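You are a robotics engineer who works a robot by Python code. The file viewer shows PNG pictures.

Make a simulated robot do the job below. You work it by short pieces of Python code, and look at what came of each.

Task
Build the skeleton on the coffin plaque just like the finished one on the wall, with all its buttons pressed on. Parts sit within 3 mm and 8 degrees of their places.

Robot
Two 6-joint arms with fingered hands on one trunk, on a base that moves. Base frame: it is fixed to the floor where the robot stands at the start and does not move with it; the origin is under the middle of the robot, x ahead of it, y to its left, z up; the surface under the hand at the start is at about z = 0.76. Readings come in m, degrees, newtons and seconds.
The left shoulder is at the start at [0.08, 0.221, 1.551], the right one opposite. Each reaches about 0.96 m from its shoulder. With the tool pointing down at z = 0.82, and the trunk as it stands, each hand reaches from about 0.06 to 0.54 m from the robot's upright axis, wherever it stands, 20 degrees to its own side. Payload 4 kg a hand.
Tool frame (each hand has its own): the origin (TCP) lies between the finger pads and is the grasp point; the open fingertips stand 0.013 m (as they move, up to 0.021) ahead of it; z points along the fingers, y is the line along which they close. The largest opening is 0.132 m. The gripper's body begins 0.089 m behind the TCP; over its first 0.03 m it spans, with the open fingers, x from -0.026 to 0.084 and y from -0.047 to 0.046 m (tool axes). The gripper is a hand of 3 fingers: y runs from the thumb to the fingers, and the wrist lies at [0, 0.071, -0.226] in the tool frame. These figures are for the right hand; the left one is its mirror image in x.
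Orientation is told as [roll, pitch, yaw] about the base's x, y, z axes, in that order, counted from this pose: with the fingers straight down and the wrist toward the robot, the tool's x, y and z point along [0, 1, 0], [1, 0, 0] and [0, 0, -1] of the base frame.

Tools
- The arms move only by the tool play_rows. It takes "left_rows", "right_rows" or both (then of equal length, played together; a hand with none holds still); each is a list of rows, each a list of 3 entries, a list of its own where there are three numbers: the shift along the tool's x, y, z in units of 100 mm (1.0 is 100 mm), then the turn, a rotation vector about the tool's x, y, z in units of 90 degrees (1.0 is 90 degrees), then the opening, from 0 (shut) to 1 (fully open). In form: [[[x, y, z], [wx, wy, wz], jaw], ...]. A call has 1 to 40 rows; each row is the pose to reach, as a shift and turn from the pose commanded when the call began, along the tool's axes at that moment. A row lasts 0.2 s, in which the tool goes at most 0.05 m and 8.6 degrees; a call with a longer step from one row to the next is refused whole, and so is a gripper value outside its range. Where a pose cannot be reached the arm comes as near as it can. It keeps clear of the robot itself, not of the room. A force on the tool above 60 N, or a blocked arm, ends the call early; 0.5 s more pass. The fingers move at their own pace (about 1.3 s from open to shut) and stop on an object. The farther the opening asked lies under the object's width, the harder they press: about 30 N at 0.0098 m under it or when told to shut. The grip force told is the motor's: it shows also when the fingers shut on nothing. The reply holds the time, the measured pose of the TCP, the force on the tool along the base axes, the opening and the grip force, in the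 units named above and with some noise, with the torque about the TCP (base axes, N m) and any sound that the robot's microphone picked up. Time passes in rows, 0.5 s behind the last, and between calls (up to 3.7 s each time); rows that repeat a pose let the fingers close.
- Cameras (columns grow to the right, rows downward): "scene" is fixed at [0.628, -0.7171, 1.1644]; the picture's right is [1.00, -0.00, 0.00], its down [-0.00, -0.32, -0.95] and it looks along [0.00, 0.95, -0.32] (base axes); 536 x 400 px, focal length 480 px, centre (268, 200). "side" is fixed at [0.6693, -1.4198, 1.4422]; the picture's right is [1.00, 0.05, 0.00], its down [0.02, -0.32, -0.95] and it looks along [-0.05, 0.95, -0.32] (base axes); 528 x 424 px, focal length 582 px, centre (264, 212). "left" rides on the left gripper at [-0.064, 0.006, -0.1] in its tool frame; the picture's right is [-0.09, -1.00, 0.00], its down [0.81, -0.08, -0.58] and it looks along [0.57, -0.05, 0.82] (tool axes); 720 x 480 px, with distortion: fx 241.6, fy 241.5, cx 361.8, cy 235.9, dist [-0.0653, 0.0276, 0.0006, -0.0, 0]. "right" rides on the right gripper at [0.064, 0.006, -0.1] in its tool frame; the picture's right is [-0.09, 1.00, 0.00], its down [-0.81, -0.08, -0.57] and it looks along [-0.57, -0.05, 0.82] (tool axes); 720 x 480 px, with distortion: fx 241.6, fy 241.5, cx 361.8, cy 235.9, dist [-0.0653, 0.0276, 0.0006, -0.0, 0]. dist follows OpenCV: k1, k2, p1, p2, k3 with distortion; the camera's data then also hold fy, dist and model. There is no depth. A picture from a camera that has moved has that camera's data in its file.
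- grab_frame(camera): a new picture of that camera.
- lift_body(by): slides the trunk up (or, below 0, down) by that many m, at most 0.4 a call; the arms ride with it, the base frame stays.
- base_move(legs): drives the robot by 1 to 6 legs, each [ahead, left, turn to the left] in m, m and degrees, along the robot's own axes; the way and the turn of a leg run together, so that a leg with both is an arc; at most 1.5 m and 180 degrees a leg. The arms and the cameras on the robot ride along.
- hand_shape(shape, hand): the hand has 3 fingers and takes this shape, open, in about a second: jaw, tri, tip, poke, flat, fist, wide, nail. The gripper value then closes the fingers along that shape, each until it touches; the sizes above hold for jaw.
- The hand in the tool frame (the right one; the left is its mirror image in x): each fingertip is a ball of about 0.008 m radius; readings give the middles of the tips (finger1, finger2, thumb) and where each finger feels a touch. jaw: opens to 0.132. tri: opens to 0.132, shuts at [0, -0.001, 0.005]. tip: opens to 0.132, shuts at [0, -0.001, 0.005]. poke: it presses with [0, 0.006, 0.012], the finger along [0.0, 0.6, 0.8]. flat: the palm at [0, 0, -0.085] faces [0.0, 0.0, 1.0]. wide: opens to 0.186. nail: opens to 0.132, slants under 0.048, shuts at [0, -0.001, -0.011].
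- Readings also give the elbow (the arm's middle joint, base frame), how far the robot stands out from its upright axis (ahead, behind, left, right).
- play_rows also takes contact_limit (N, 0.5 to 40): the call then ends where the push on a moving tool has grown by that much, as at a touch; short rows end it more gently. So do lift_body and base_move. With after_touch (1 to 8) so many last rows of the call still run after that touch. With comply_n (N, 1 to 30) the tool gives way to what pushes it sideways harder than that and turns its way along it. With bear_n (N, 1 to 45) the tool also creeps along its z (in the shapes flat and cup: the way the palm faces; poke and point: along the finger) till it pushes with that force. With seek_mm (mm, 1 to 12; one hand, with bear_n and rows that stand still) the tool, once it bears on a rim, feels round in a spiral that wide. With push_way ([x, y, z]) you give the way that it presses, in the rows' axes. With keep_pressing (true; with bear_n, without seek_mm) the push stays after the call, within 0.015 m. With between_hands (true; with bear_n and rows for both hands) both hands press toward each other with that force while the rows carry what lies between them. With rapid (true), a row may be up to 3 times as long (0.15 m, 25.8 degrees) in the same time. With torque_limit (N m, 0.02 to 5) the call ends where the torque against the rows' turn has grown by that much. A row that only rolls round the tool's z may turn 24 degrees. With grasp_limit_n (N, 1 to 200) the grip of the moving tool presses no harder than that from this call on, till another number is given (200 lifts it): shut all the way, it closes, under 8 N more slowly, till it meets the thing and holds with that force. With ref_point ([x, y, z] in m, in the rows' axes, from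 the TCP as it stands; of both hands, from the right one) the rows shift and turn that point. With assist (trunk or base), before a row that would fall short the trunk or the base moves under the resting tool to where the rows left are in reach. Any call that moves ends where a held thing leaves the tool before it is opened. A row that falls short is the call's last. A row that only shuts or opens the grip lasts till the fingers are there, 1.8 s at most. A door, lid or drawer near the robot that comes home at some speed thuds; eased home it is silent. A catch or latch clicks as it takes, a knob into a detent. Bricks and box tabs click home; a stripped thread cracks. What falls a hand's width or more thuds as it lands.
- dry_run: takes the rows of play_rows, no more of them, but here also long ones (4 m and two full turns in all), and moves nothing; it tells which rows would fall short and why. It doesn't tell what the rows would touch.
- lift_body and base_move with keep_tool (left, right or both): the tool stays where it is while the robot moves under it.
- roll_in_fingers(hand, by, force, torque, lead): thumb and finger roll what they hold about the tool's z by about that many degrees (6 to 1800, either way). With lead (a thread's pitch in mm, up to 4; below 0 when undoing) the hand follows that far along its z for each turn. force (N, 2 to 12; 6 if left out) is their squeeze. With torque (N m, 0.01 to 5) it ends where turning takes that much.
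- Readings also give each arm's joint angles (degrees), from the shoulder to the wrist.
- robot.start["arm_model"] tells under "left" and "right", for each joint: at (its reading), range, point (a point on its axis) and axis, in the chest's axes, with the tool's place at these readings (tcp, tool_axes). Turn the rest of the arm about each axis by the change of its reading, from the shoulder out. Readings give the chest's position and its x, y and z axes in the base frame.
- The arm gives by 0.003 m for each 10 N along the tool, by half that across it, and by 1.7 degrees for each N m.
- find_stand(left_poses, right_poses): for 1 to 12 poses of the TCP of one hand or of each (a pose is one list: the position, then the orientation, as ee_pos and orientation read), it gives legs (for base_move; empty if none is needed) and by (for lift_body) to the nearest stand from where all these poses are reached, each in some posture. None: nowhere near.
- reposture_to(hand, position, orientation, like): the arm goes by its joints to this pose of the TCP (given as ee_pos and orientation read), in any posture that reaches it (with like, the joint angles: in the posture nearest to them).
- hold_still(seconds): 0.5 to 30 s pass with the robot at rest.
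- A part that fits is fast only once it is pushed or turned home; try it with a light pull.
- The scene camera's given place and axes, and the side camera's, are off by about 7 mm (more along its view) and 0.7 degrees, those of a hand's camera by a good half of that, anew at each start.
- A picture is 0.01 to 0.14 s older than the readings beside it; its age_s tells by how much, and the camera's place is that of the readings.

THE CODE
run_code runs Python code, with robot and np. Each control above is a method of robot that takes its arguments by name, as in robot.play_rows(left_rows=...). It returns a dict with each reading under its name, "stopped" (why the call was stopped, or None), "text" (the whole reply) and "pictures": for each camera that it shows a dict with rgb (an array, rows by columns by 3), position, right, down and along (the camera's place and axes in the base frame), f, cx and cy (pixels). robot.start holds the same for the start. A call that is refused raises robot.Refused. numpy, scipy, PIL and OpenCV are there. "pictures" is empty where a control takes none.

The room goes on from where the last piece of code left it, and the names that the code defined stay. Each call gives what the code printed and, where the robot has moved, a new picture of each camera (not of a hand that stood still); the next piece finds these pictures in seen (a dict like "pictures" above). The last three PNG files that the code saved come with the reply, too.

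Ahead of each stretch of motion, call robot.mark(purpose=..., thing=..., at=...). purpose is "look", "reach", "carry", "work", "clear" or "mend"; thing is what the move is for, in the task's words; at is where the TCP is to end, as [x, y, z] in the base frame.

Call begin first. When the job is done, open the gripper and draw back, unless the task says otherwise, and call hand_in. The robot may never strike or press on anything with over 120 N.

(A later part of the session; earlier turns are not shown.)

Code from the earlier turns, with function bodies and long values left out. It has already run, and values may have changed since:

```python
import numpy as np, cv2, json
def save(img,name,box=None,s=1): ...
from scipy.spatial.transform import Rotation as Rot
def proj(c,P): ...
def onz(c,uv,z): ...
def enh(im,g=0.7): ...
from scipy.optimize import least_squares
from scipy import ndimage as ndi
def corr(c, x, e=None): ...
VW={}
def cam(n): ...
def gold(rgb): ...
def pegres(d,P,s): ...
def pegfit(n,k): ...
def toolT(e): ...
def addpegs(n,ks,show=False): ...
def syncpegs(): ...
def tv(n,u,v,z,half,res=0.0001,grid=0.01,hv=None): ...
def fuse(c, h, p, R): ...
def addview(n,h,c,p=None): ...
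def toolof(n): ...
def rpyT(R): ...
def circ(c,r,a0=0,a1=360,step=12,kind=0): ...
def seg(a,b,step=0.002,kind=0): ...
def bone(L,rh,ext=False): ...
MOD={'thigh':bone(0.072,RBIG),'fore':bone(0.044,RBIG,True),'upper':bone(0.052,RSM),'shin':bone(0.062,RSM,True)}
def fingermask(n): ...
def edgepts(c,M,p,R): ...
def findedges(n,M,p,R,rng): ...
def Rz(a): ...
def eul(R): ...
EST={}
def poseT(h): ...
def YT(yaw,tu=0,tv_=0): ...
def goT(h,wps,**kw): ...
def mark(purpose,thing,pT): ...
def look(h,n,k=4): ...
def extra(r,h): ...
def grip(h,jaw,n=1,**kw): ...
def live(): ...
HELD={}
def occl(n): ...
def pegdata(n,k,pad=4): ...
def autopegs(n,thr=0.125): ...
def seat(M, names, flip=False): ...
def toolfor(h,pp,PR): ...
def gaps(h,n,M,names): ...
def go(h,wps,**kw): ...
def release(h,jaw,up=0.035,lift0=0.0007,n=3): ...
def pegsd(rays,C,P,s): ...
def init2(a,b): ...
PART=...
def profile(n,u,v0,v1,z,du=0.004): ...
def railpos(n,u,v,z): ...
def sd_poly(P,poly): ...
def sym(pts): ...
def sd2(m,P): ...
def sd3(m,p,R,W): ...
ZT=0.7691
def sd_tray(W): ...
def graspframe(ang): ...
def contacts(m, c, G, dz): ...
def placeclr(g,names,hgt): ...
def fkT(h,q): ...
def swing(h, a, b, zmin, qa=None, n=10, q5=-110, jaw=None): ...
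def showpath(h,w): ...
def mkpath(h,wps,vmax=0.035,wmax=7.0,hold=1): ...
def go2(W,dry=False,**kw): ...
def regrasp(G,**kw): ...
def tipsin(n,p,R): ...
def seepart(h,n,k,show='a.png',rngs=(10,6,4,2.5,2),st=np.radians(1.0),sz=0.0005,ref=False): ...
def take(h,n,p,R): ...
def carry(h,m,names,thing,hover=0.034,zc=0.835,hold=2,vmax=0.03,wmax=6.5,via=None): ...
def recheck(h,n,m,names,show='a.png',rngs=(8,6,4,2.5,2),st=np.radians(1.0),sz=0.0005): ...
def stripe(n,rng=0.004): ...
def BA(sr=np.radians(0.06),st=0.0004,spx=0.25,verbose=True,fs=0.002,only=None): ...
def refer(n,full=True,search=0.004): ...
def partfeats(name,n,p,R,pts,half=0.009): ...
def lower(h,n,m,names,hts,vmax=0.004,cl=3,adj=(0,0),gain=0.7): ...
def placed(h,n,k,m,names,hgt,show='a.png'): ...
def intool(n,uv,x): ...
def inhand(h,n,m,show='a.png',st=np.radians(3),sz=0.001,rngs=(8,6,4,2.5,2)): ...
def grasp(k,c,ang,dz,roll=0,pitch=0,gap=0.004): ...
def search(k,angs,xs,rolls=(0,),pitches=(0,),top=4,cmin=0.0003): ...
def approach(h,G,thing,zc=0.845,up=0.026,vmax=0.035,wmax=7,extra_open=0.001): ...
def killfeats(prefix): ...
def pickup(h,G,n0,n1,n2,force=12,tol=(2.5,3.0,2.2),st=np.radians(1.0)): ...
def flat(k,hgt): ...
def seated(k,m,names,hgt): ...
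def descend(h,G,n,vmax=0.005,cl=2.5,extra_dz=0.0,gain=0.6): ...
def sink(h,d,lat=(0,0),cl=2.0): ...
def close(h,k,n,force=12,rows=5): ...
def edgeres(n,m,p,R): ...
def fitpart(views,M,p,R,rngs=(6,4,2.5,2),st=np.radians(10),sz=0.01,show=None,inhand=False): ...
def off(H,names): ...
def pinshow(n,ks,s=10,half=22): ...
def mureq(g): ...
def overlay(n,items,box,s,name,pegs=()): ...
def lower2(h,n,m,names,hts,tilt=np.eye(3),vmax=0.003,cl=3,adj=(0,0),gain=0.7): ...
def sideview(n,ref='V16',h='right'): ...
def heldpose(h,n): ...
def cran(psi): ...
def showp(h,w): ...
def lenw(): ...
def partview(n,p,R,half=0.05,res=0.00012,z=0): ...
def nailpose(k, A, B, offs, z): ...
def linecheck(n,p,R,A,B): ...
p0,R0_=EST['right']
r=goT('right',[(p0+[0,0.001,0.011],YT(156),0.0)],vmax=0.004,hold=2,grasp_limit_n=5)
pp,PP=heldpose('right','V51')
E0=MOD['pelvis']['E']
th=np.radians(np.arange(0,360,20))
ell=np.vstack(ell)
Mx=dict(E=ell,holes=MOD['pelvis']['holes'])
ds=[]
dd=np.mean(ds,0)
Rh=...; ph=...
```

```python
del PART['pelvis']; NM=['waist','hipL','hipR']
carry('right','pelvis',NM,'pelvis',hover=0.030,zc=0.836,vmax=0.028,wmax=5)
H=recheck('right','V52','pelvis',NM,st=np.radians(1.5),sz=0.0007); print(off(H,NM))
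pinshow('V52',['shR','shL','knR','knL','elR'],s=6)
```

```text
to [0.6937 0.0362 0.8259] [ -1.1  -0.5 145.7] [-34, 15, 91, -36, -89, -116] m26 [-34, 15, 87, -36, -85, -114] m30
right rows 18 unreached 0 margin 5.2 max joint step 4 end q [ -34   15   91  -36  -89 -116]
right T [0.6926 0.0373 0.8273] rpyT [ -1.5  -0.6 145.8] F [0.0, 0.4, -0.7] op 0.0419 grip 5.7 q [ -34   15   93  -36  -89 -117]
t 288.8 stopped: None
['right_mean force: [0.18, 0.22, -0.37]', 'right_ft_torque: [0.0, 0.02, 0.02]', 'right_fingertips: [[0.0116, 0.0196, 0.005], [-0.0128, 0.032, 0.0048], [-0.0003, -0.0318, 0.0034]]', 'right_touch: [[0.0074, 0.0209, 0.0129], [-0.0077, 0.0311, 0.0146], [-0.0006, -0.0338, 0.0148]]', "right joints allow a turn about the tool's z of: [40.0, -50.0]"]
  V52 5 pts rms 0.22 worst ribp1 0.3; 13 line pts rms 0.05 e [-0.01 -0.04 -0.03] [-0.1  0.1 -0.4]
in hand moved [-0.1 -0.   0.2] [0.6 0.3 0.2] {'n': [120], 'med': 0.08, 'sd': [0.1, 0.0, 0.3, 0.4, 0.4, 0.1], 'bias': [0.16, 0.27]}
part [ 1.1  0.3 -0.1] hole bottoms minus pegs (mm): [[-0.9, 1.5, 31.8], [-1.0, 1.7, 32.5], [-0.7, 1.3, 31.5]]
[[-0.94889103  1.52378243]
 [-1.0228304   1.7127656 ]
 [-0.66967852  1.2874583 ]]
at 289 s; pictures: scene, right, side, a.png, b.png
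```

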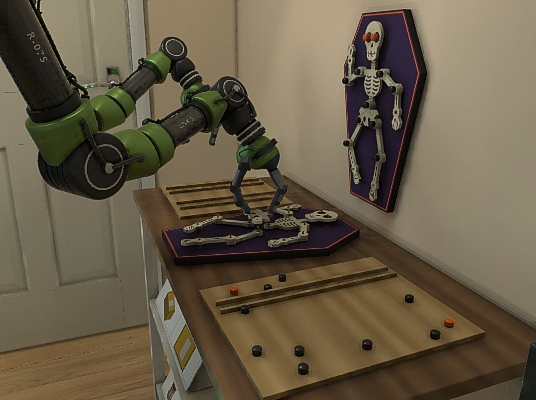

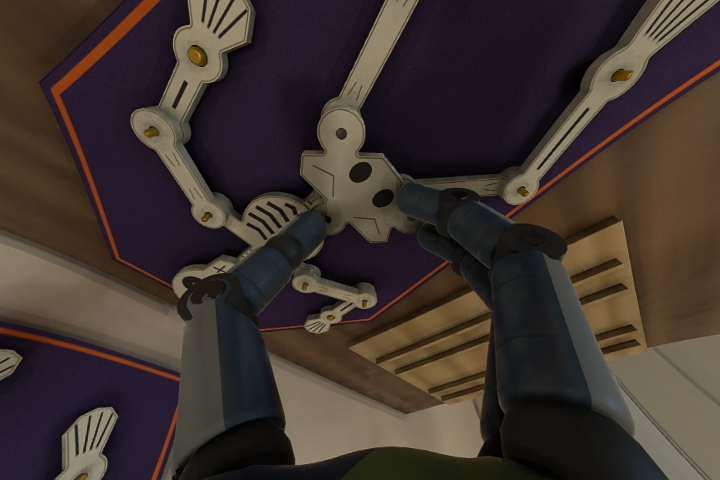

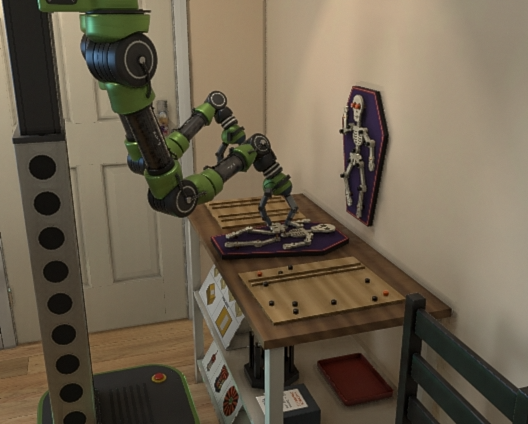

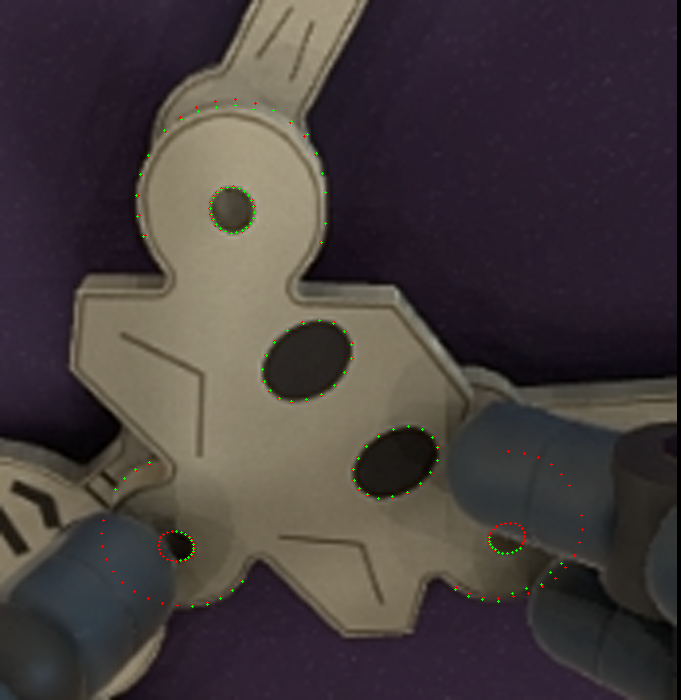

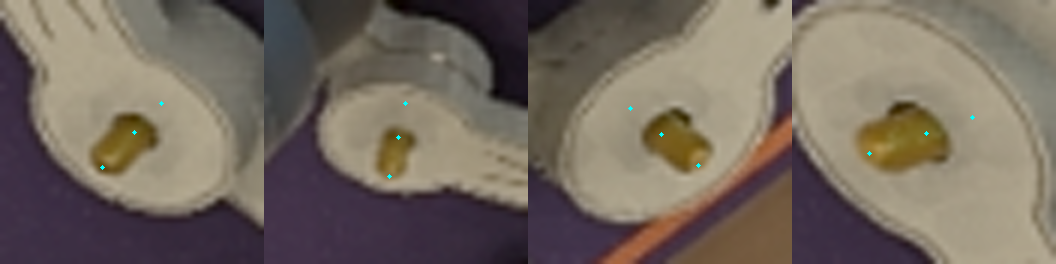

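```python
r=lower2('right','V52','pelvis',NM,[0.026],vmax=0.003,cl=2.0,gain=0.8)
H=recheck('right','V53','pelvis',NM,st=np.radians(0.7),sz=0.0004); print(off(H,NM))
```

```text
right rows 6 unreached 0 margin 26.2 max joint step 1 end q [ -34   15   90  -37  -88 -116]
right T [0.6927 0.0346 0.8215] rpyT [ -0.6   0.3 145.3] F [-0.3, -0.2, 0.3] op 0.0419 grip 4.9 q [ -34   14   92  -37  -89 -116]
t 290.9 stopped: None
['right_ft_torque: [-0.01, -0.02, 0.0]', 'right_fingertips: [[0.0116, 0.0196, 0.005], [-0.0128, 0.032, 0.0048], [-0.0003, -0.0318, 0.0034]]', 'right_touch: [[0.007, 0.0195, 0.0135], [-0.007, 0.0314, 0.0142], [-0.0004, -0.0341, 0.0136]]', "right joints allow a turn about the tool's z of: [40.0, -50.0]"]
  V53 4 pts rms 0.14 worst w_f2 0.2; 13 line pts rms 0.06 e [0.01 0.03 0.07] [-0.2  0.   0.2]
in hand moved [-0. -0.  0.] [0. 0. 0.] {'n': [119], 'med': 0.07, 'sd': [0.1, 0.0, 0.2, 0.4, 0.3, 0.1], 'bias': [0.17, 0.32]}
part [-0.3 -0.1 -0.5] hole bottoms minus pegs (mm): [[-1.2, -1.6, 24.9], [-1.1, -1.1, 24.7], [-1.2, -1.5, 25.0]]
[[-1.23293065 -1.57338812]
 [-1.09843074 -1.11550727]
 [-1.16578582 -1.53798327]]
at 291 s; pictures: scene, right, side, a.png
```

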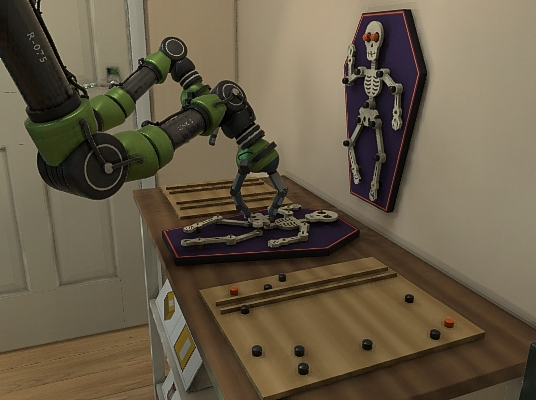

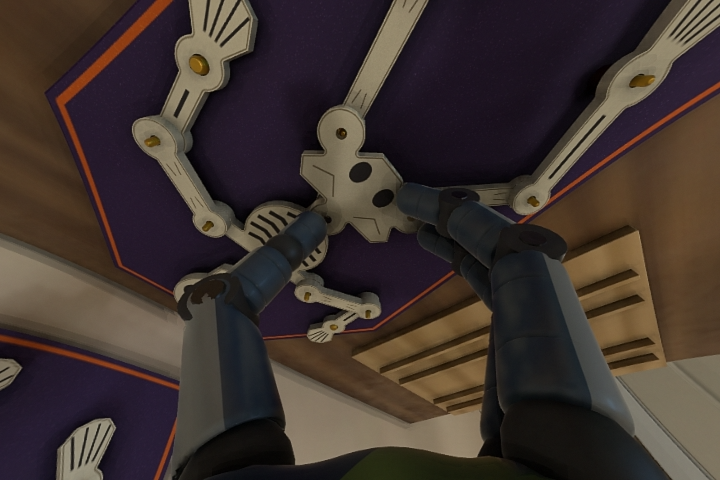

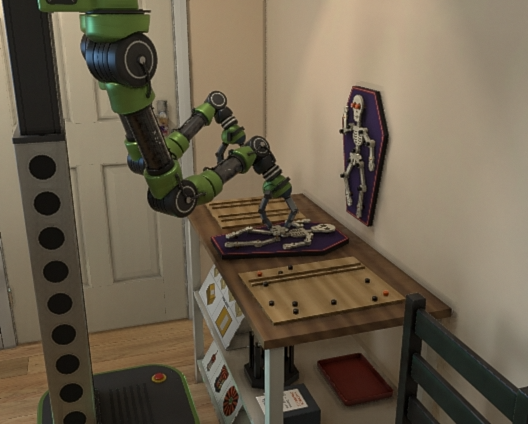

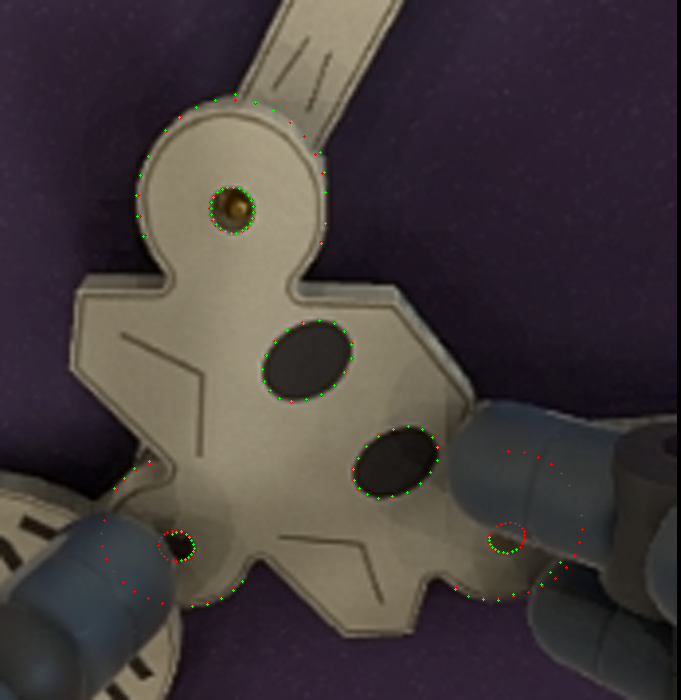

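```python
r=lower2('right','V53','pelvis',NM,[0.0252],vmax=0.002,cl=2.0,gain=0.7)
H=recheck('right','V54','pelvis',NM,st=np.radians(0.7),sz=0.0004); print(off(H,NM))
```

```text
right rows 3 unreached 0 margin 26.7 max joint step 1 end q [ -34   15   91  -37  -88 -116]
right T [0.6937 0.0373 0.8211] rpyT [ -0.6   0.4 145.2] F [-0.4, -0.9, 0.2] op 0.0419 grip 4.9 q [ -34   15   91  -37  -89 -116]
t 291.6 stopped: None
['right_ft_torque: [-0.04, 0.02, 0.01]', 'right_fingertips: [[0.0116, 0.0196, 0.005], [-0.0128, 0.032, 0.0048], [-0.0003, -0.0318, 0.0034]]', 'right_touch: [[0.0063, 0.02, 0.0129], [-0.008, 0.031, 0.0141], [0.0004, -0.0346, 0.0135]]', "right joints allow a turn about the tool's z of: [40.0, -50.0]"]
  V54 4 pts rms 0.14 worst pq_sl 0.2; 13 line pts rms 0.08 e [-0.01 -0.    0.03] [-0.3 -0.1 -0.2]
in hand moved [ 0. -0. -0.] [-0.  -0.2 -0. ] {'n': [121], 'med': 0.1, 'sd': [0.1, 0.0, 0.2, 0.4, 0.4, 0.1], 'bias': [0.18, 0.28]}
part [-0.4 -0.3 -0.7] hole bottoms minus pegs (mm): [[-0.3, -0.8, 25.3], [-0.1, -0.3, 24.9], [-0.3, -0.7, 25.3]]
[[-0.26831296 -0.81045548]
 [-0.0775711  -0.28179619]
 [-0.25952299 -0.7086489 ]]
at 292 s; pictures: scene, side, a.png
```

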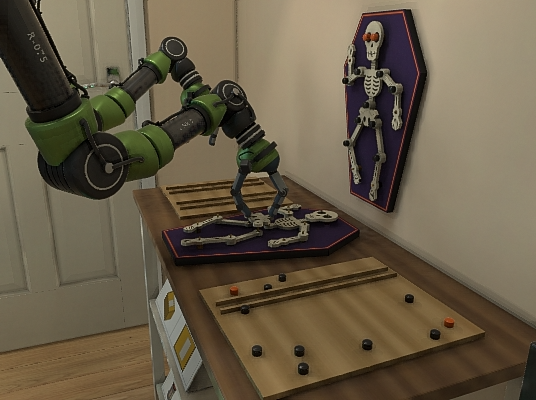

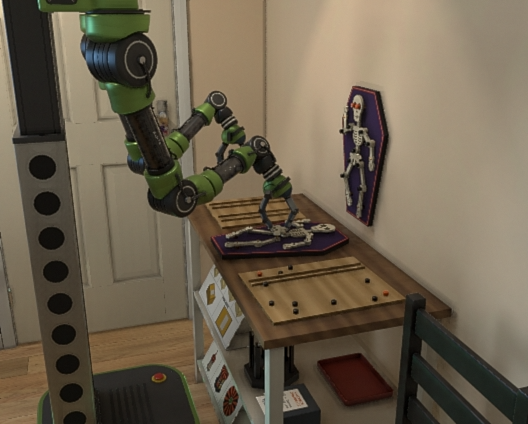

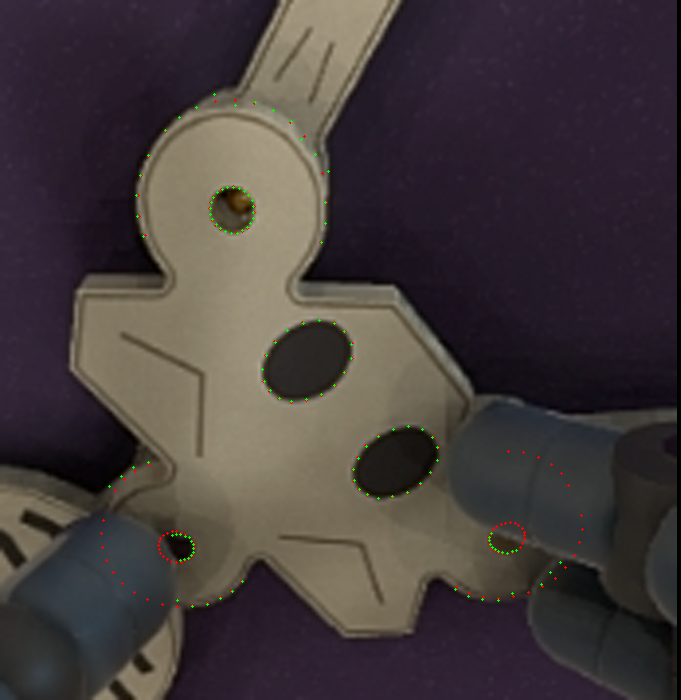

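```python
r=lower2('right','V54','pelvis',NM,[0.0235,0.0145],vmax=0.002,cl=1.8,gain=0.65)
H=recheck('right','V55','pelvis',NM,st=np.radians(2),sz=0.0007); print(off(H,NM))
```

```text
right rows 9 unreached 0 margin 26.6 max joint step 1 end q [ -34   15   89  -36  -87 -115]
right T [0.6938 0.0357 0.8109] rpyT [ -1.2  -0.3 145.7] F [0.7, -0.4, -0.8] op 0.042 grip 4.9 q [ -34   14   90  -36  -87 -115]
t 293.7 stopped: None
['right_ft_torque: [-0.01, 0.02, -0.01]', 'right_fingertips: [[0.0116, 0.0196, 0.005], [-0.0128, 0.032, 0.0048], [-0.0003, -0.0318, 0.0034]]', 'right_touch: [[0.0076, 0.0206, 0.0119], [-0.0065, 0.0326, 0.0142], [-0.0003, -0.0332, 0.0134]]', "right joints allow a turn about the tool's z of: [50.0, -50.0]"]
  V55 2 pts rms 0.05 worst pq_sl 0.1; 13 line pts rms 0.06 e [-0.06  0.02  0.  ] [ 0.3  0.8 -0.4]
in hand moved [-0.2  0.1 -0.1] [-0.5  0.8  0.1] {'n': [119], 'med': 0.11, 'sd': [0.1, 0.0, 0.3, 0.5, 0.4, 0.1], 'bias': [0.1, 0.36]}
part [ 0.1  0.8 -0.1] hole bottoms minus pegs (mm): [[-0.1, 0.5, 15.0], [-0.1, 0.6, 15.5], [0.2, 0.2, 15.4]]
[[-0.05531874  0.45134327]
 [-0.13905551  0.62641655]
 [ 0.23240909  0.20143302]]
at 294 s; pictures: scene, right, side, a.png
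```

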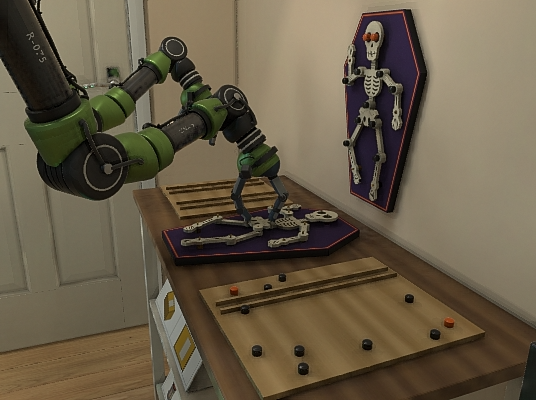

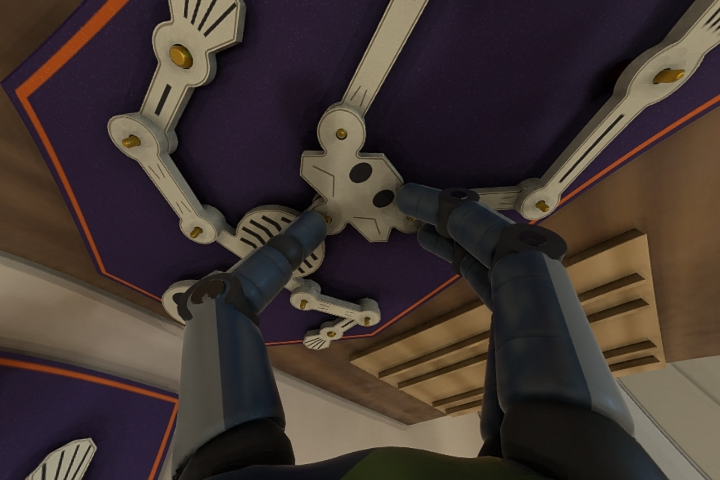

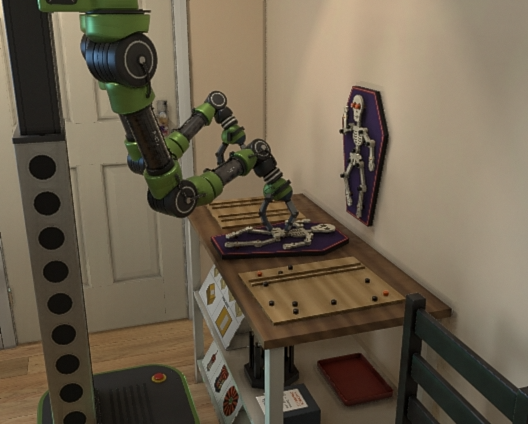

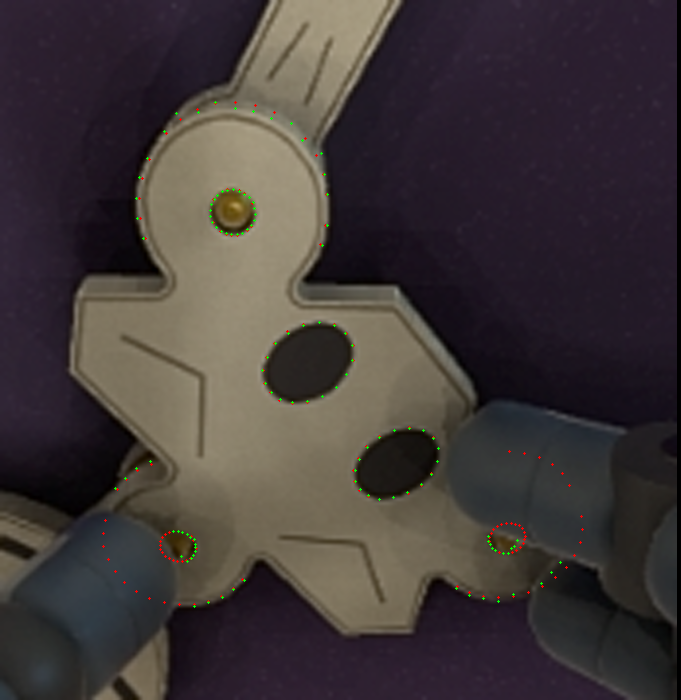

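```python
mark('clear','pelvis',EST['right'][0]+np.array([0,0,0.03]))
release('right',0.46,0.03,lift0=0.0005,n=2)
placed('right','V56','pelvis','pelvis',NM,0.0114)
seated('pelvis','pelvis',NM,0.0113)
```

```text
right T [0.694  0.036  0.8418] rpyT [ -1.2  -0.3 145.7] F [0.0, -0.2, 0.1] op 0.0604 grip 0.1 q [ -33   15   94  -36  -91 -118]
t 296.0 stopped: None
['right_ft_torque: [0.02, 0.02, 0.02]', 'right_fingertips: [[0.0121, 0.0377, 0.006], [-0.0115, 0.037, 0.0048], [-0.0008, -0.0403, 0.0034]]', "right joints allow a turn about the tool's z of: [40.0, -50.0]"]
  V56 5 pts rms 0.14 worst pq_tl 0.2; 13 line pts rms 0.04 e [ 0.02 -0.04 -0.01] [-0.4 -0.2  0.3]
pelvis [ 0.5  0.1 -0.3] {'n': [154], 'med': 0.1, 'sd': [0.1, 0.1, 0.5, 0.6, 0.5, 0.1], 'bias': [0.06, 0.26]} 
 holes minus pegs [[-0.1, 0.2, 11.4], [-0.1, 0.5, 11.6], [0.0, 0.1, 11.2]]
at 296 s; pictures: scene, right, side, a.png
```

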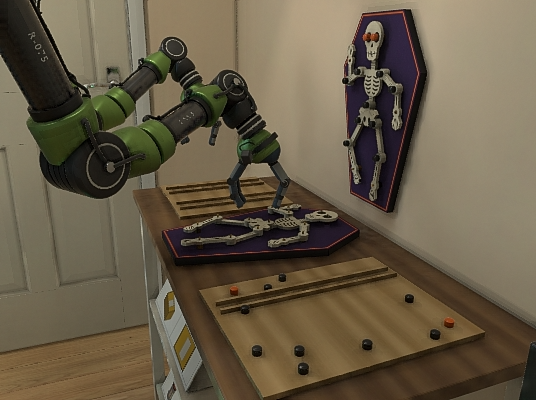

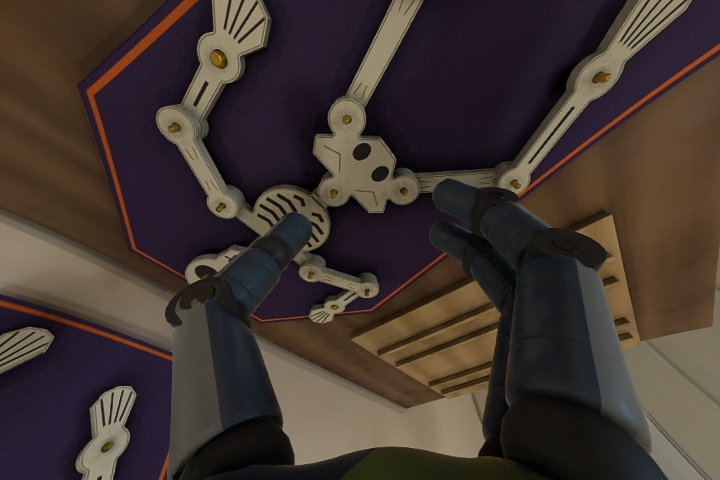

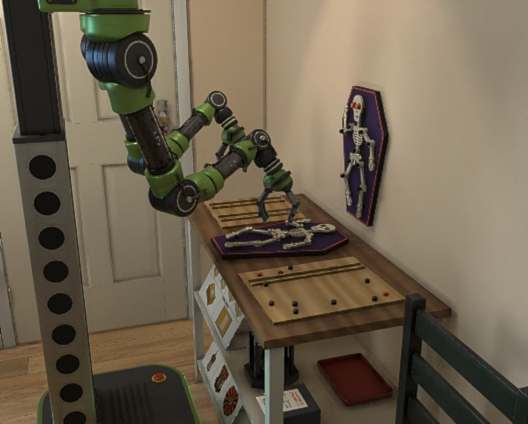

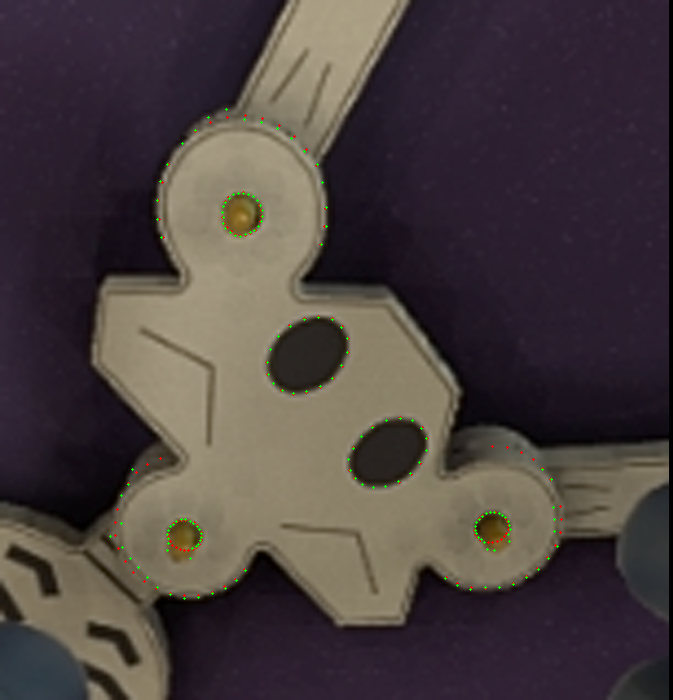

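```python
BT={'o1':(0.83,-0.41),'o2':(0.565,-0.203),'b1':(0.817,-0.325),'b2':(0.79,-0.42),'b3':(0.687,-0.405),'b4':(0.657,-0.188),'b5':(0.62,-0.214),'b6':(0.563,-0.265),'b7':(0.596,-0.385),'b8':(0.585,-0.425),'b9':(0.545,-0.365)}
def crop(n,P,half=0.016,px=220,g=0.6):
    # a straight-on pinhole view of the point P
    c=cam(n); d=P-c['position']; L=np.linalg.norm(d); d=d/L; ex=np.cross(d,[0,0,1.]); ex/=np.linalg.norm(ex); ey=np.cross(d,ex)
    s=np.linspace(-half,half,px); X,Y=np.meshgrid(s,s); u=proj(c,(P+X[...,None]*ex+Y[...,None]*ey).reshape(-1,3)).reshape(px,px,2).astype(np.float32)
    return enh(cv2.remap(c['rgb'],u[...,0],u[...,1],cv2.INTER_CUBIC),g).copy()
ims=[]
for k,n in (('o1','V44'),('o1','V46'),('o1','V48'),('b2','V44'),('b1','V44'),('b3','V46'),('b7','V23'),('b8','V23'),('o2','V23'),('b4','V29'),('b5','V29'),('b6','V23')):
    im=crop(n,np.r_[BT[k],ZT+0.005],0.02,280); cv2.putText(im,k+' '+n,(4,14),0,0.5,(0,255,255),1); ims.append(im)
save(np.vstack([np.hstack(ims[i:i+4]) for i in (0,4,8)]),'a.png')
```

```text
at 296 s; pictures: a.png
```

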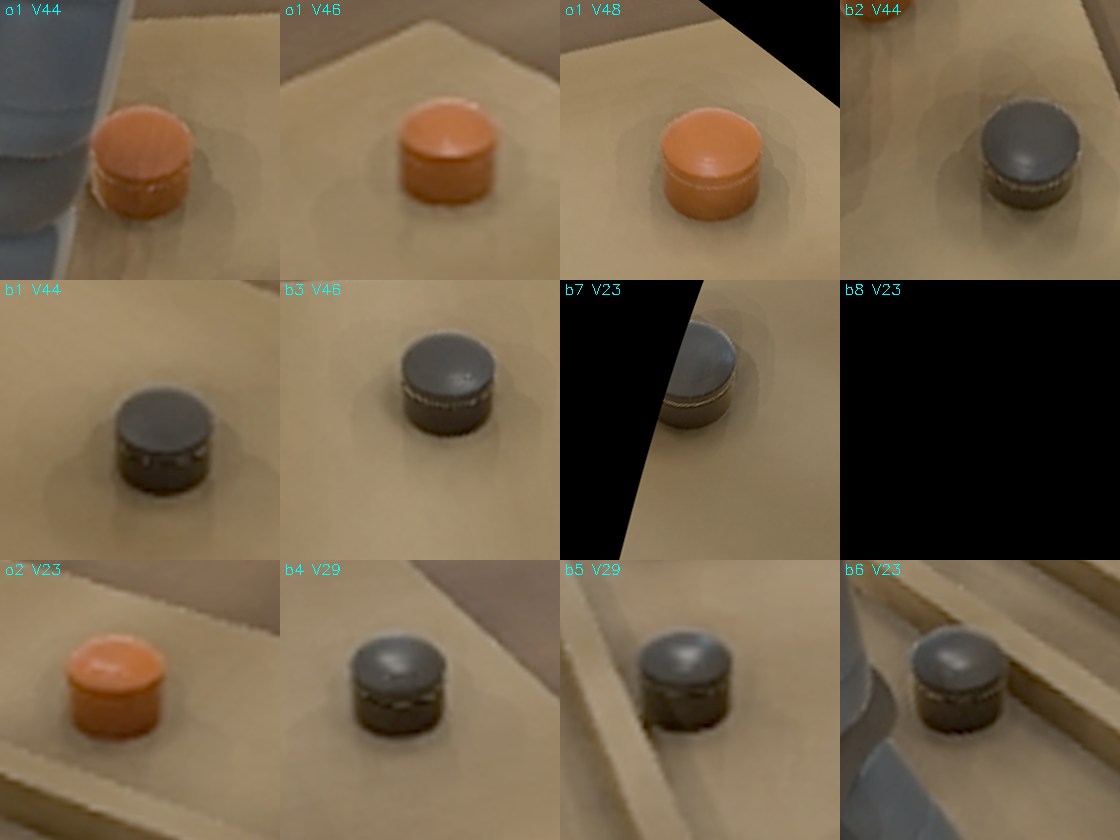

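```python
from scipy.spatial import ConvexHull
BS=np.array([0.00675,0.0088,0.0012])   # radius, side height, dome
def bpts(s):
    th=np.linspace(0,2*np.pi,72,endpoint=False); out=[]
    for f,z in ((1,0),(1,s[1]),(0.75,s[1]+0.44*s[2]),(0.45,s[1]+0.8*s[2]),(0.1,s[1]+s[2])): out.append(np.c_[f*s[0]*np.cos(th),f*s[0]*np.sin(th),np.full(72,z)])
    return np.vstack(out)
def bsil(c,P,Rb,s,m=48):
    # silhouette: points (in the picture) and outward normals, evenly along the outline
    u=proj(c,P+bpts(s)@Rb.T); h=u[ConvexHull(u).vertices]; h=np.vstack([h,h[:1]]); L=np.r_[0,np.cumsum(np.linalg.norm(np.diff(h,axis=0),axis=1))]
    t=np.linspace(0,L[-1],m,endpoint=False); f=lambda t:np.c_[np.interp(t%L[-1],L,h[:,0]),np.interp(t%L[-1],L,h[:,1])]
    q=f(t); T=f(t+0.4)-f(t-0.4); T/=np.linalg.norm(T,axis=1,keepdims=True); N=np.c_[T[:,1],-T[:,0]]; N*=np.sign(((q-q.mean(0))*N).sum(1))[:,None]
    return q,N
def bimg(n,col):
    v=VW[n]; k='bi'+col
    if k not in v:
        a=v['c']['rgb'].astype(np.float32)+4
        v[k]=(a[...,0]-a[...,1])/a.sum(-1)*300 if col=='o' else -np.sqrt(a[...,0]*0.7+a[...,1]*0.3)*12
    return v[k]
def tipmask(n,grow=0.0012):
    # the fingers' last links as capsules, from the readings
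    v=VW[n]
    if 'tm' not in v:
        m=np.zeros((480,720),np.uint8)
        if 'tips' in v:
            c=cam(n); tp,tR=toolof(n)
            for i,t in enumerate(v['tips']):
                al=np.radians(np.interp(abs(t[1]),[0.008,0.021,0.044,0.074],[48,39,24,5])); sg=np.sign(t[1])
                for a in np.linspace(0,0.026,10):
                    W=tp+tR@(t+a*np.array([0,sg*np.sin(al),-np.cos(al)])); r_=(0.0078 if i<2 else 0.0085)+grow+0.06*a
                    d=W-c['position']; d/=np.linalg.norm(d); e1=np.cross(d,tR[:,1]); e1/=np.linalg.norm(e1); e2=np.cross(d,e1); th=np.linspace(0,6.283,24)
                    cv2.fillConvexPoly(m,np.round(proj(c,W+r_*(np.cos(th)[:,None]*e1+np.sin(th)[:,None]*e2))).astype(np.int32),1)
        v['tm']=m
    return v['tm']
def bedges(n,col,P,Rb,s,rng,thr=3):
    c=cam(n); q,N=bsil(c,P,Rb,s); I=bimg(n,col); ss=np.arange(-rng-1,rng+1.01,0.25); G=q[:,None]+ss[None,:,None]*N[:,None]; T=np.c_[-N[:,1],N[:,0]]
    V=np.mean([ndi.map_coordinates(I,[G[...,1]+o*T[:,1:2],G[...,0]+o*T[:,0:1]],order=1,mode='nearest') for o in (-0.6,0,0.6)],0)
    g=-ndi.gaussian_filter1d(V,2.4,axis=1,order=1)*4; g[:,:4]=0; g[:,-4:]=0; i=np.clip(g.argmax(1),1,len(ss)-2); k=np.arange(len(i)); a,b,cc=g[k,i-1],g[k,i],g[k,i+1]
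    d=ss[i]+0.25*np.clip(0.5*(a-cc)/np.minimum(a-2*b+cc,-1e-6),-1,1); ui=np.clip(np.round(q).astype(int),0,[719,479])
    ok=(b>thr)&(i>4)&(i<len(ss)-5)&(tipmask(n)[ui[:,1],ui[:,0]]==0)&(q[:,0]>3)&(q[:,0]<716)&(q[:,1]>3)&(q[:,1]<476)
    return dict(n=n,c=c,u=(q+d[:,None]*N)[ok],N=N[ok])
def bres(d,P,Rb,s):
    u=proj(d['c'],P+bpts(s)@Rb.T); return (u@d['N'].T).max(0)-(d['u']*d['N']).sum(1)
def bshow(D,P,Rb,s,name,sc=9,half=24):
    ims=[]
    for d in D[:4]:
        q,N=bsil(d['c'],P,Rb,s); x0,y0=np.clip(np.round(q.mean(0)).astype(int)-half,0,[720-2*half,480-2*half])
        im=cv2.resize(enh(d['c']['rgb'][y0:y0+2*half,x0:x0+2*half],0.6),None,fx=sc,fy=sc,interpolation=cv2.INTER_CUBIC)
        for pts,col in ((q,(255,0,255)),(d['u'],(0,255,0))):
            for a in pts: cv2.circle(im,tuple(np.round((a-[x0,y0]+0.5)*sc-0.5).astype(int)),1,col,-1)
        ims.append(im)
    im=np.hstack(ims)
    if name: save(im,name)
    return im
def bfit(views,col,P,Rb=np.eye(3),s=None,rngs=(6,4,2.5,2),sz=0.0001,st=1e-4,shape=False,show=None):
    s=BS if s is None else s; x=np.zeros(8); P=np.array(P,float)
    ps=lambda x:(P+x[:3]*1e-3,Rb@Rot.from_rotvec([x[3]*0.01,x[4]*0.01,0]).as_matrix(),s+x[5:8]*1e-3)
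    for rng in rngs:
        D=[bedges(n,col,*ps(x),rng) for n in views]; D=[d for d in D if len(d['u'])>=5]
        if not D: return None
        def rf(x):
            a=np.concatenate([bres(d,*ps(x)) for d in D])/0.3; fs=1.0 if rng<3 else 4.0
            return np.r_[a*np.sqrt(np.log1p((a/fs)**2)/((a/fs)**2+1e-12))*0.6,x[2]*1e-3/sz,x[3:5]*0.01/st,x[5:8]/(1.0 if shape else 1e-3)]
        f=least_squares(rf,x,diff_step=None); x=f.x
    sd=np.sqrt(np.diag(np.linalg.pinv(f.jac.T@f.jac))); info=dict(n=[len(d['u']) for d in D],med=round(float(np.median(np.abs(f.fun))*0.5),2),sd=np.round(sd[:3],2).tolist())
    if show: bshow(D,*ps(x),show)
    return ps(x)+(info,)
def bviews(P,maxd=0.26):
    o=[]
    for n in VW:
        if VW[n]['h']!='right' and not n.startswith('M'): continue
        c=cam(n); d=P-c['position']
        if d@c['along']<0.03 or np.linalg.norm(d)>maxd: continue
        u=proj(c,P)
        if 35<u[0]<685 and 30<u[1]<450:
            ui=np.round(u).astype(int)
            if not ((u[1]>235 and (150<u[0]<290 or 480<u[0]<650))) and tipmask(n)[ui[1]-12:ui[1]+12,ui[0]-12:ui[0]+12].max()==0: o.append((np.linalg.norm(d),n))
    return [n for _,n in sorted(o)]
BP={}
for k,xy in BT.items():
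    P=np.r_[xy,ZT]; vs=bviews(P); good=[n for n in vs if not VW[n].get('out')][:5] or vs[:3]
    f=bfit(good,k[0],P,rngs=(12,8,5,3,2),shape=True,show={'o1':'a.png','b3':'b.png','b5':'c.png'}.get(k))
    BP[k]=f[0]; print(k,np.round(f[0],4),np.round(f[2]*1e3,2),good,f[3])
```

```text
o1 [ 0.8254 -0.4098  0.7692] [6.6  8.75 1.2 ] ['V47', 'V4', 'V3', 'V8', 'V6'] {'n': [48, 48, 48, 48, 48], 'med': 0.14, 'sd': [0.05, 0.06, 0.06]}
o2 [ 0.5597 -0.2028  0.7691] [6.09 3.5  1.2 ] ['V22', 'V15', 'V16', 'V28'] {'n': [48, 38, 40, 43], 'med': 0.14, 'sd': [0.13, 0.12, 0.09]}
b1 [ 0.8155 -0.3295  0.7692] [6.52 9.05 1.2 ] ['V8', 'V43', 'V2'] {'n': [48, 48, 48], 'med': 0.16, 'sd': [0.07, 0.07, 0.09]}
b2 [ 0.7858 -0.4259  0.7692] [6.64 8.7  1.2 ] ['V43', 'V47', 'V6', 'V8', 'V2'] {'n': [46, 34, 24, 37, 48], 'med': 0.16, 'sd': [0.04, 0.07, 0.06]}
b3 [ 0.6821 -0.4126  0.7691] [6.73 8.5  1.2 ] ['V46'] {'n': [48], 'med': 0.06, 'sd': [0.06, 0.19, 0.1]}
b4 [ 0.653  -0.189   0.7693] [6.56 8.78 1.2 ] ['V28', 'M49', 'M48', 'M21', 'M47'] {'n': [48, 48, 48, 48, 48], 'med': 0.2, 'sd': [0.04, 0.06, 0.07]}
b5 [ 0.6152 -0.2145  0.7691] [6.54 8.88 1.2 ] ['V22', 'V28', 'V15', 'V16', 'V47'] {'n': [37, 45, 43, 45, 19], 'med': 0.16, 'sd': [0.09, 0.11, 0.09]}
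b6 [ 0.5567 -0.2646  0.7691] [6.68 8.3  1.2 ] ['V15', 'V16', 'V28'] {'n': [45, 44, 48], 'med': 0.12, 'sd': [0.14, 0.08, 0.09]}
b7 [ 0.5894 -0.3905  0.7691] [6.75 8.27 1.2 ] ['V22', 'V16', 'V15'] {'n': [38, 48, 48], 'med': 0.15, 'sd': [0.11, 0.07, 0.1]}
b8 [ 0.5778 -0.4259  0.7691] [6.79 8.38 1.2 ] ['V16', 'V15'] {'n': [48, 48], 'med': 0.13, 'sd': [0.12, 0.09, 0.1]}
b9 [ 0.5502 -0.3633  0.7691] [6.16 8.77 1.2 ] ['V22'] {'n': [16], 'med': 0.31, 'sd': [0.92, 0.23, 0.1]}
at 296 s; pictures: a.png, b.png, c.png
```

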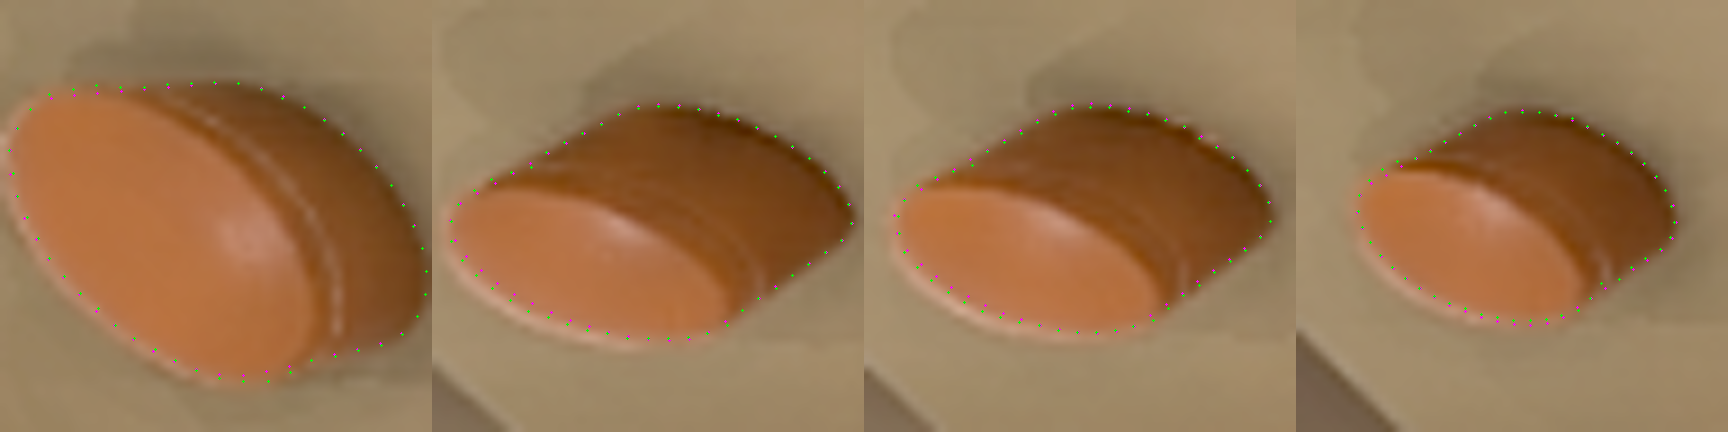

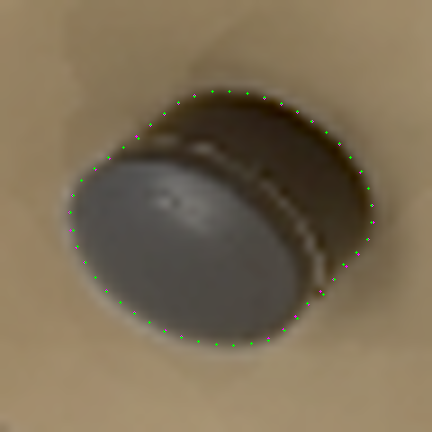

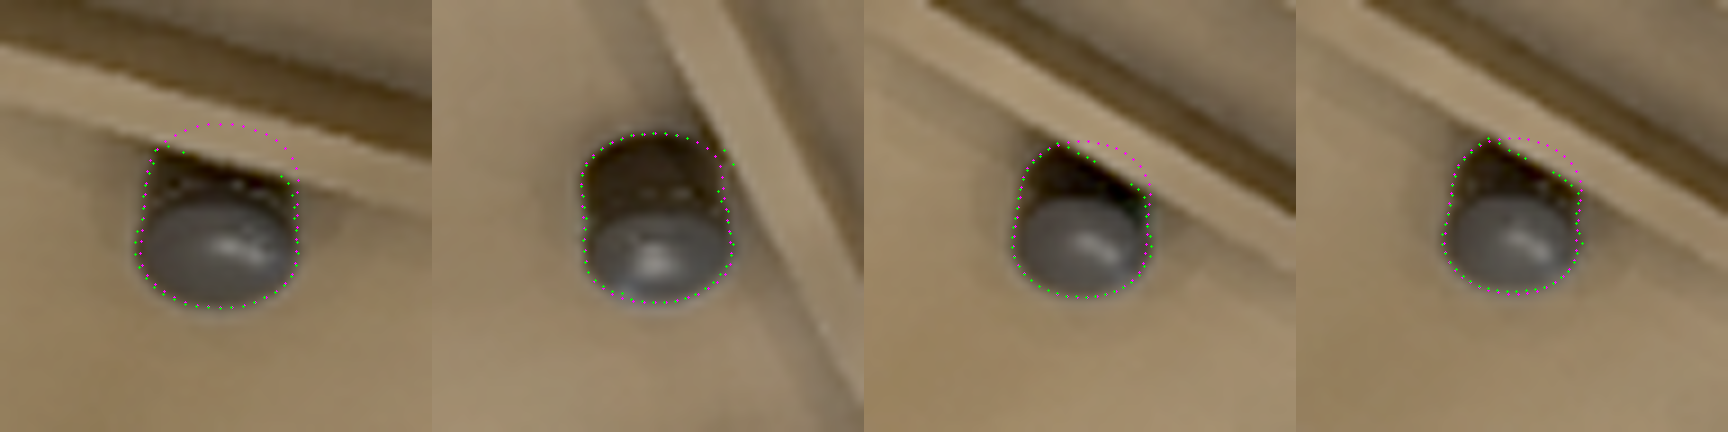

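```python
BS=np.array([0.0066,0.0087,0.0012])
f=bfit(['V22','V23','V28','V29','V15'],'o',np.array([0.562,-0.204,ZT]),rngs=(6,4,3,2)); BP['o2']=f[0]; print(np.round(f[0],4),f[3])
f=bfit(['V15','V16'],'b',np.array([0.543,-0.368,ZT]),rngs=(10,6,4,3,2)); BP['b9']=f[0]; print(np.round(f[0],4),f[3])
BY=0.003; BZ=0.0150; BJ=0.0165/0.132
def bgrasp(k,psi,off=(0,0)):
    Rt=YT(psi); return np.r_[(BP[k]-Rt@[off[0],BY+off[1],0])[:2],ZT+BZ],Rt
def breach(k,psi,thing,off=(0,0),zc=0.84):
    t,Rt=bgrasp(k,psi,off); mark('reach',thing,t); p0,R0_=EST['right']; d=t-p0; d[2]=0; L=np.linalg.norm(d); d/=L
    w=[]
    if p0[2]<zc-0.008: w.append((np.r_[(p0+0.012*d)[:2],zc],R0_,None))
    w+=[(np.r_[(t-0.03*d)[:2],zc-0.005],Rt,BJ),(t+[0,0,0.020],Rt,BJ)]
    return goT('right',w,vmax=0.04,wmax=7,hold=2)
def bsee(n,k,ref=False,rngs=(8,5,3,2),show='a.png'):
    look('right',n)
    if ref: refer(n,full=False)
    else: VW[n]['out']=True
    f=bfit([n],k[0],BP[k],rngs=rngs,show=show); tp,tR=toolof(n); EST['right']=(tp,tR)
    print(k,'moved',np.round((f[0]-BP[k])*1e3,1),f[3],'in tool',np.round(tR.T@(f[0]-tp)*1e3,1)); BP[k]=f[0]; return tR.T@(f[0]-tp)
r=breach('b4',135,'black button'); extra(r,'right')
q=bsee('V57','b4',ref=True)
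```

```text
[ 0.5597 -0.2027  0.7693] {'n': [48, 48, 48, 48, 48], 'med': 0.27, 'sd': [0.12, 0.1, 0.08]}
[ 0.5367 -0.3696  0.7691] {'n': [39, 35], 'med': 0.15, 'sd': [0.13, 0.08, 0.1]}
right rows 11 unreached 0 margin 24.2 max joint step 4 end q [  -8   -1  108  -31  -81 -129]
right T [ 0.6534 -0.19    0.8018] rpyT [  0.1  -0.1 135. ] F [0.2, 1.1, -0.3] op 0.0162 grip 0.0 q [  -8   -2  108  -31  -81 -129]
t 298.3 stopped: None
['right_mean force: [0.37, -0.29, -0.09]', 'right_ft_torque: [-0.02, -0.01, 0.01]', 'right_fingertips: [[0.012, 0.0165, 0.0059], [-0.0126, 0.0174, 0.0056], [0.0001, -0.0175, 0.0046]]', "right joints allow a turn about the tool's z of: [50.0, -30.0]"]
  V57 2 pts rms 0.27 worst ribp1 0.4; 10 line pts rms 0.04 e [-0.07 -0.06  0.05] [-0.5  0.7 -0.2]
b4 moved [-0.1  0.1 -0. ] {'n': [46], 'med': 0.13, 'sd': [0.09, 0.09, 0.1]} in tool [ 0.3  1.3 32.7]
at 298 s; pictures: scene, right, side, a.png
```

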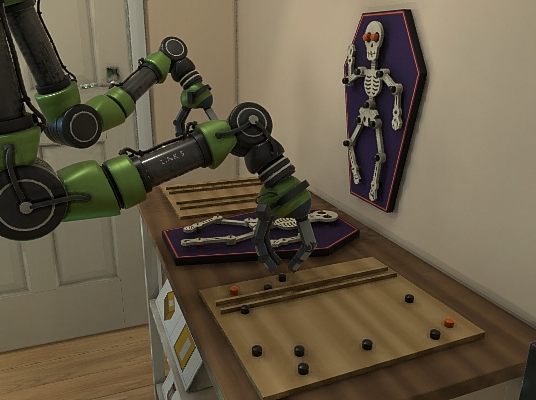

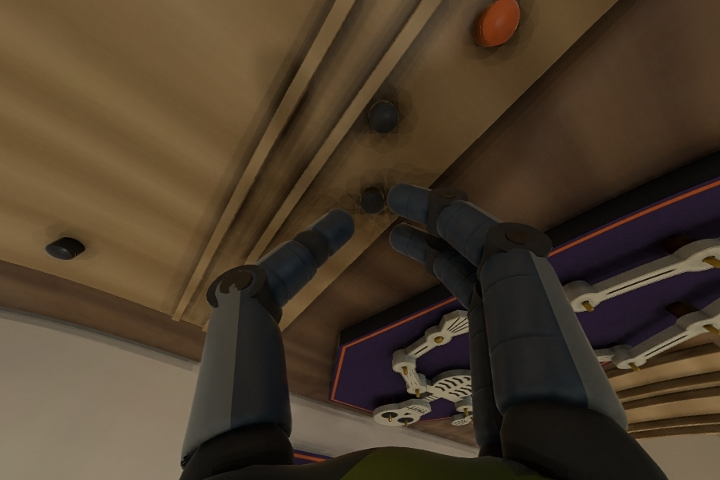

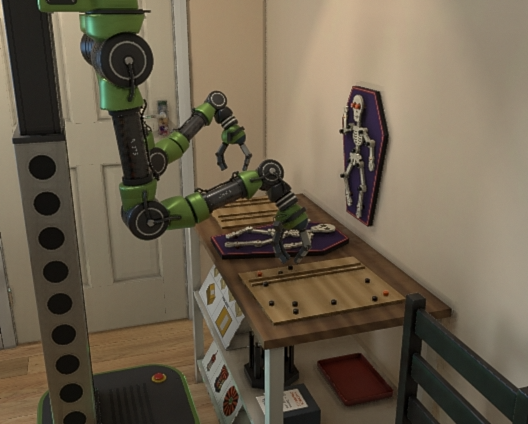

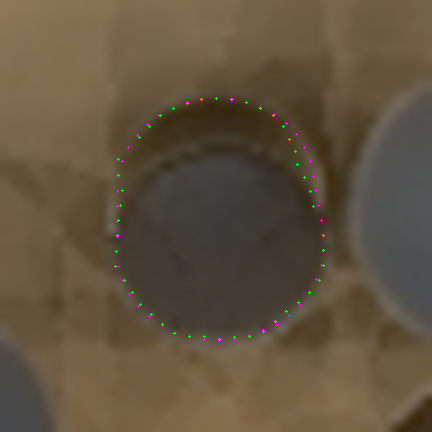

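```python
def bdown(k,psi,off=(0,0),gain=0.7,dz=0):
    t,Rt=bgrasp(k,psi,off); e=t-EST['right'][0]; t=t-(1-gain)*np.r_[e[:2],0]+[0,0,dz]
    return goT('right',[(t+[0,0,0.008],Rt,None),(t,Rt,None)],vmax=0.005,wmax=2,contact_limit=2.5,hold=1)
r=bdown('b4',135); extra(r,'right')
q=bsee('V58','b4',rngs=(5,3,2),show='b.png')
if abs(q[0])<0.0015 and abs(q[1]-BY)<0.002 and q[2]<0.0162:
    r=grip('right',0.0,5,grasp_limit_n=6)
    q=bsee('V59','b4',rngs=(6,4,2.5,2))
```

```text
right rows 7 unreached 0 margin 33.9 max joint step 1 end q [  -8   -2  105  -32  -79 -128]
right T [ 0.6557 -0.1924  0.786 ] rpyT [  0.1  -0.1 135. ] F [-0.5, -0.4, -0.2] op 0.0162 grip 0.1 q [  -7   -2  106  -31  -79 -128]
t 299.9 stopped: None
['right_ft_torque: [-0.01, 0.0, 0.0]', 'right_fingertips: [[0.012, 0.0165, 0.0059], [-0.0126, 0.0174, 0.0056], [0.0001, -0.0175, 0.0046]]', "right joints allow a turn about the tool's z of: [60.0, -30.0]"]
b4 moved [-0.2 -0.6 -0. ] {'n': [41], 'med': 0.17, 'sd': [0.1, 0.1, 0.1]} in tool [-0.8  3.9 16.3]
at 300 s; pictures: scene, right, side, b.png
```

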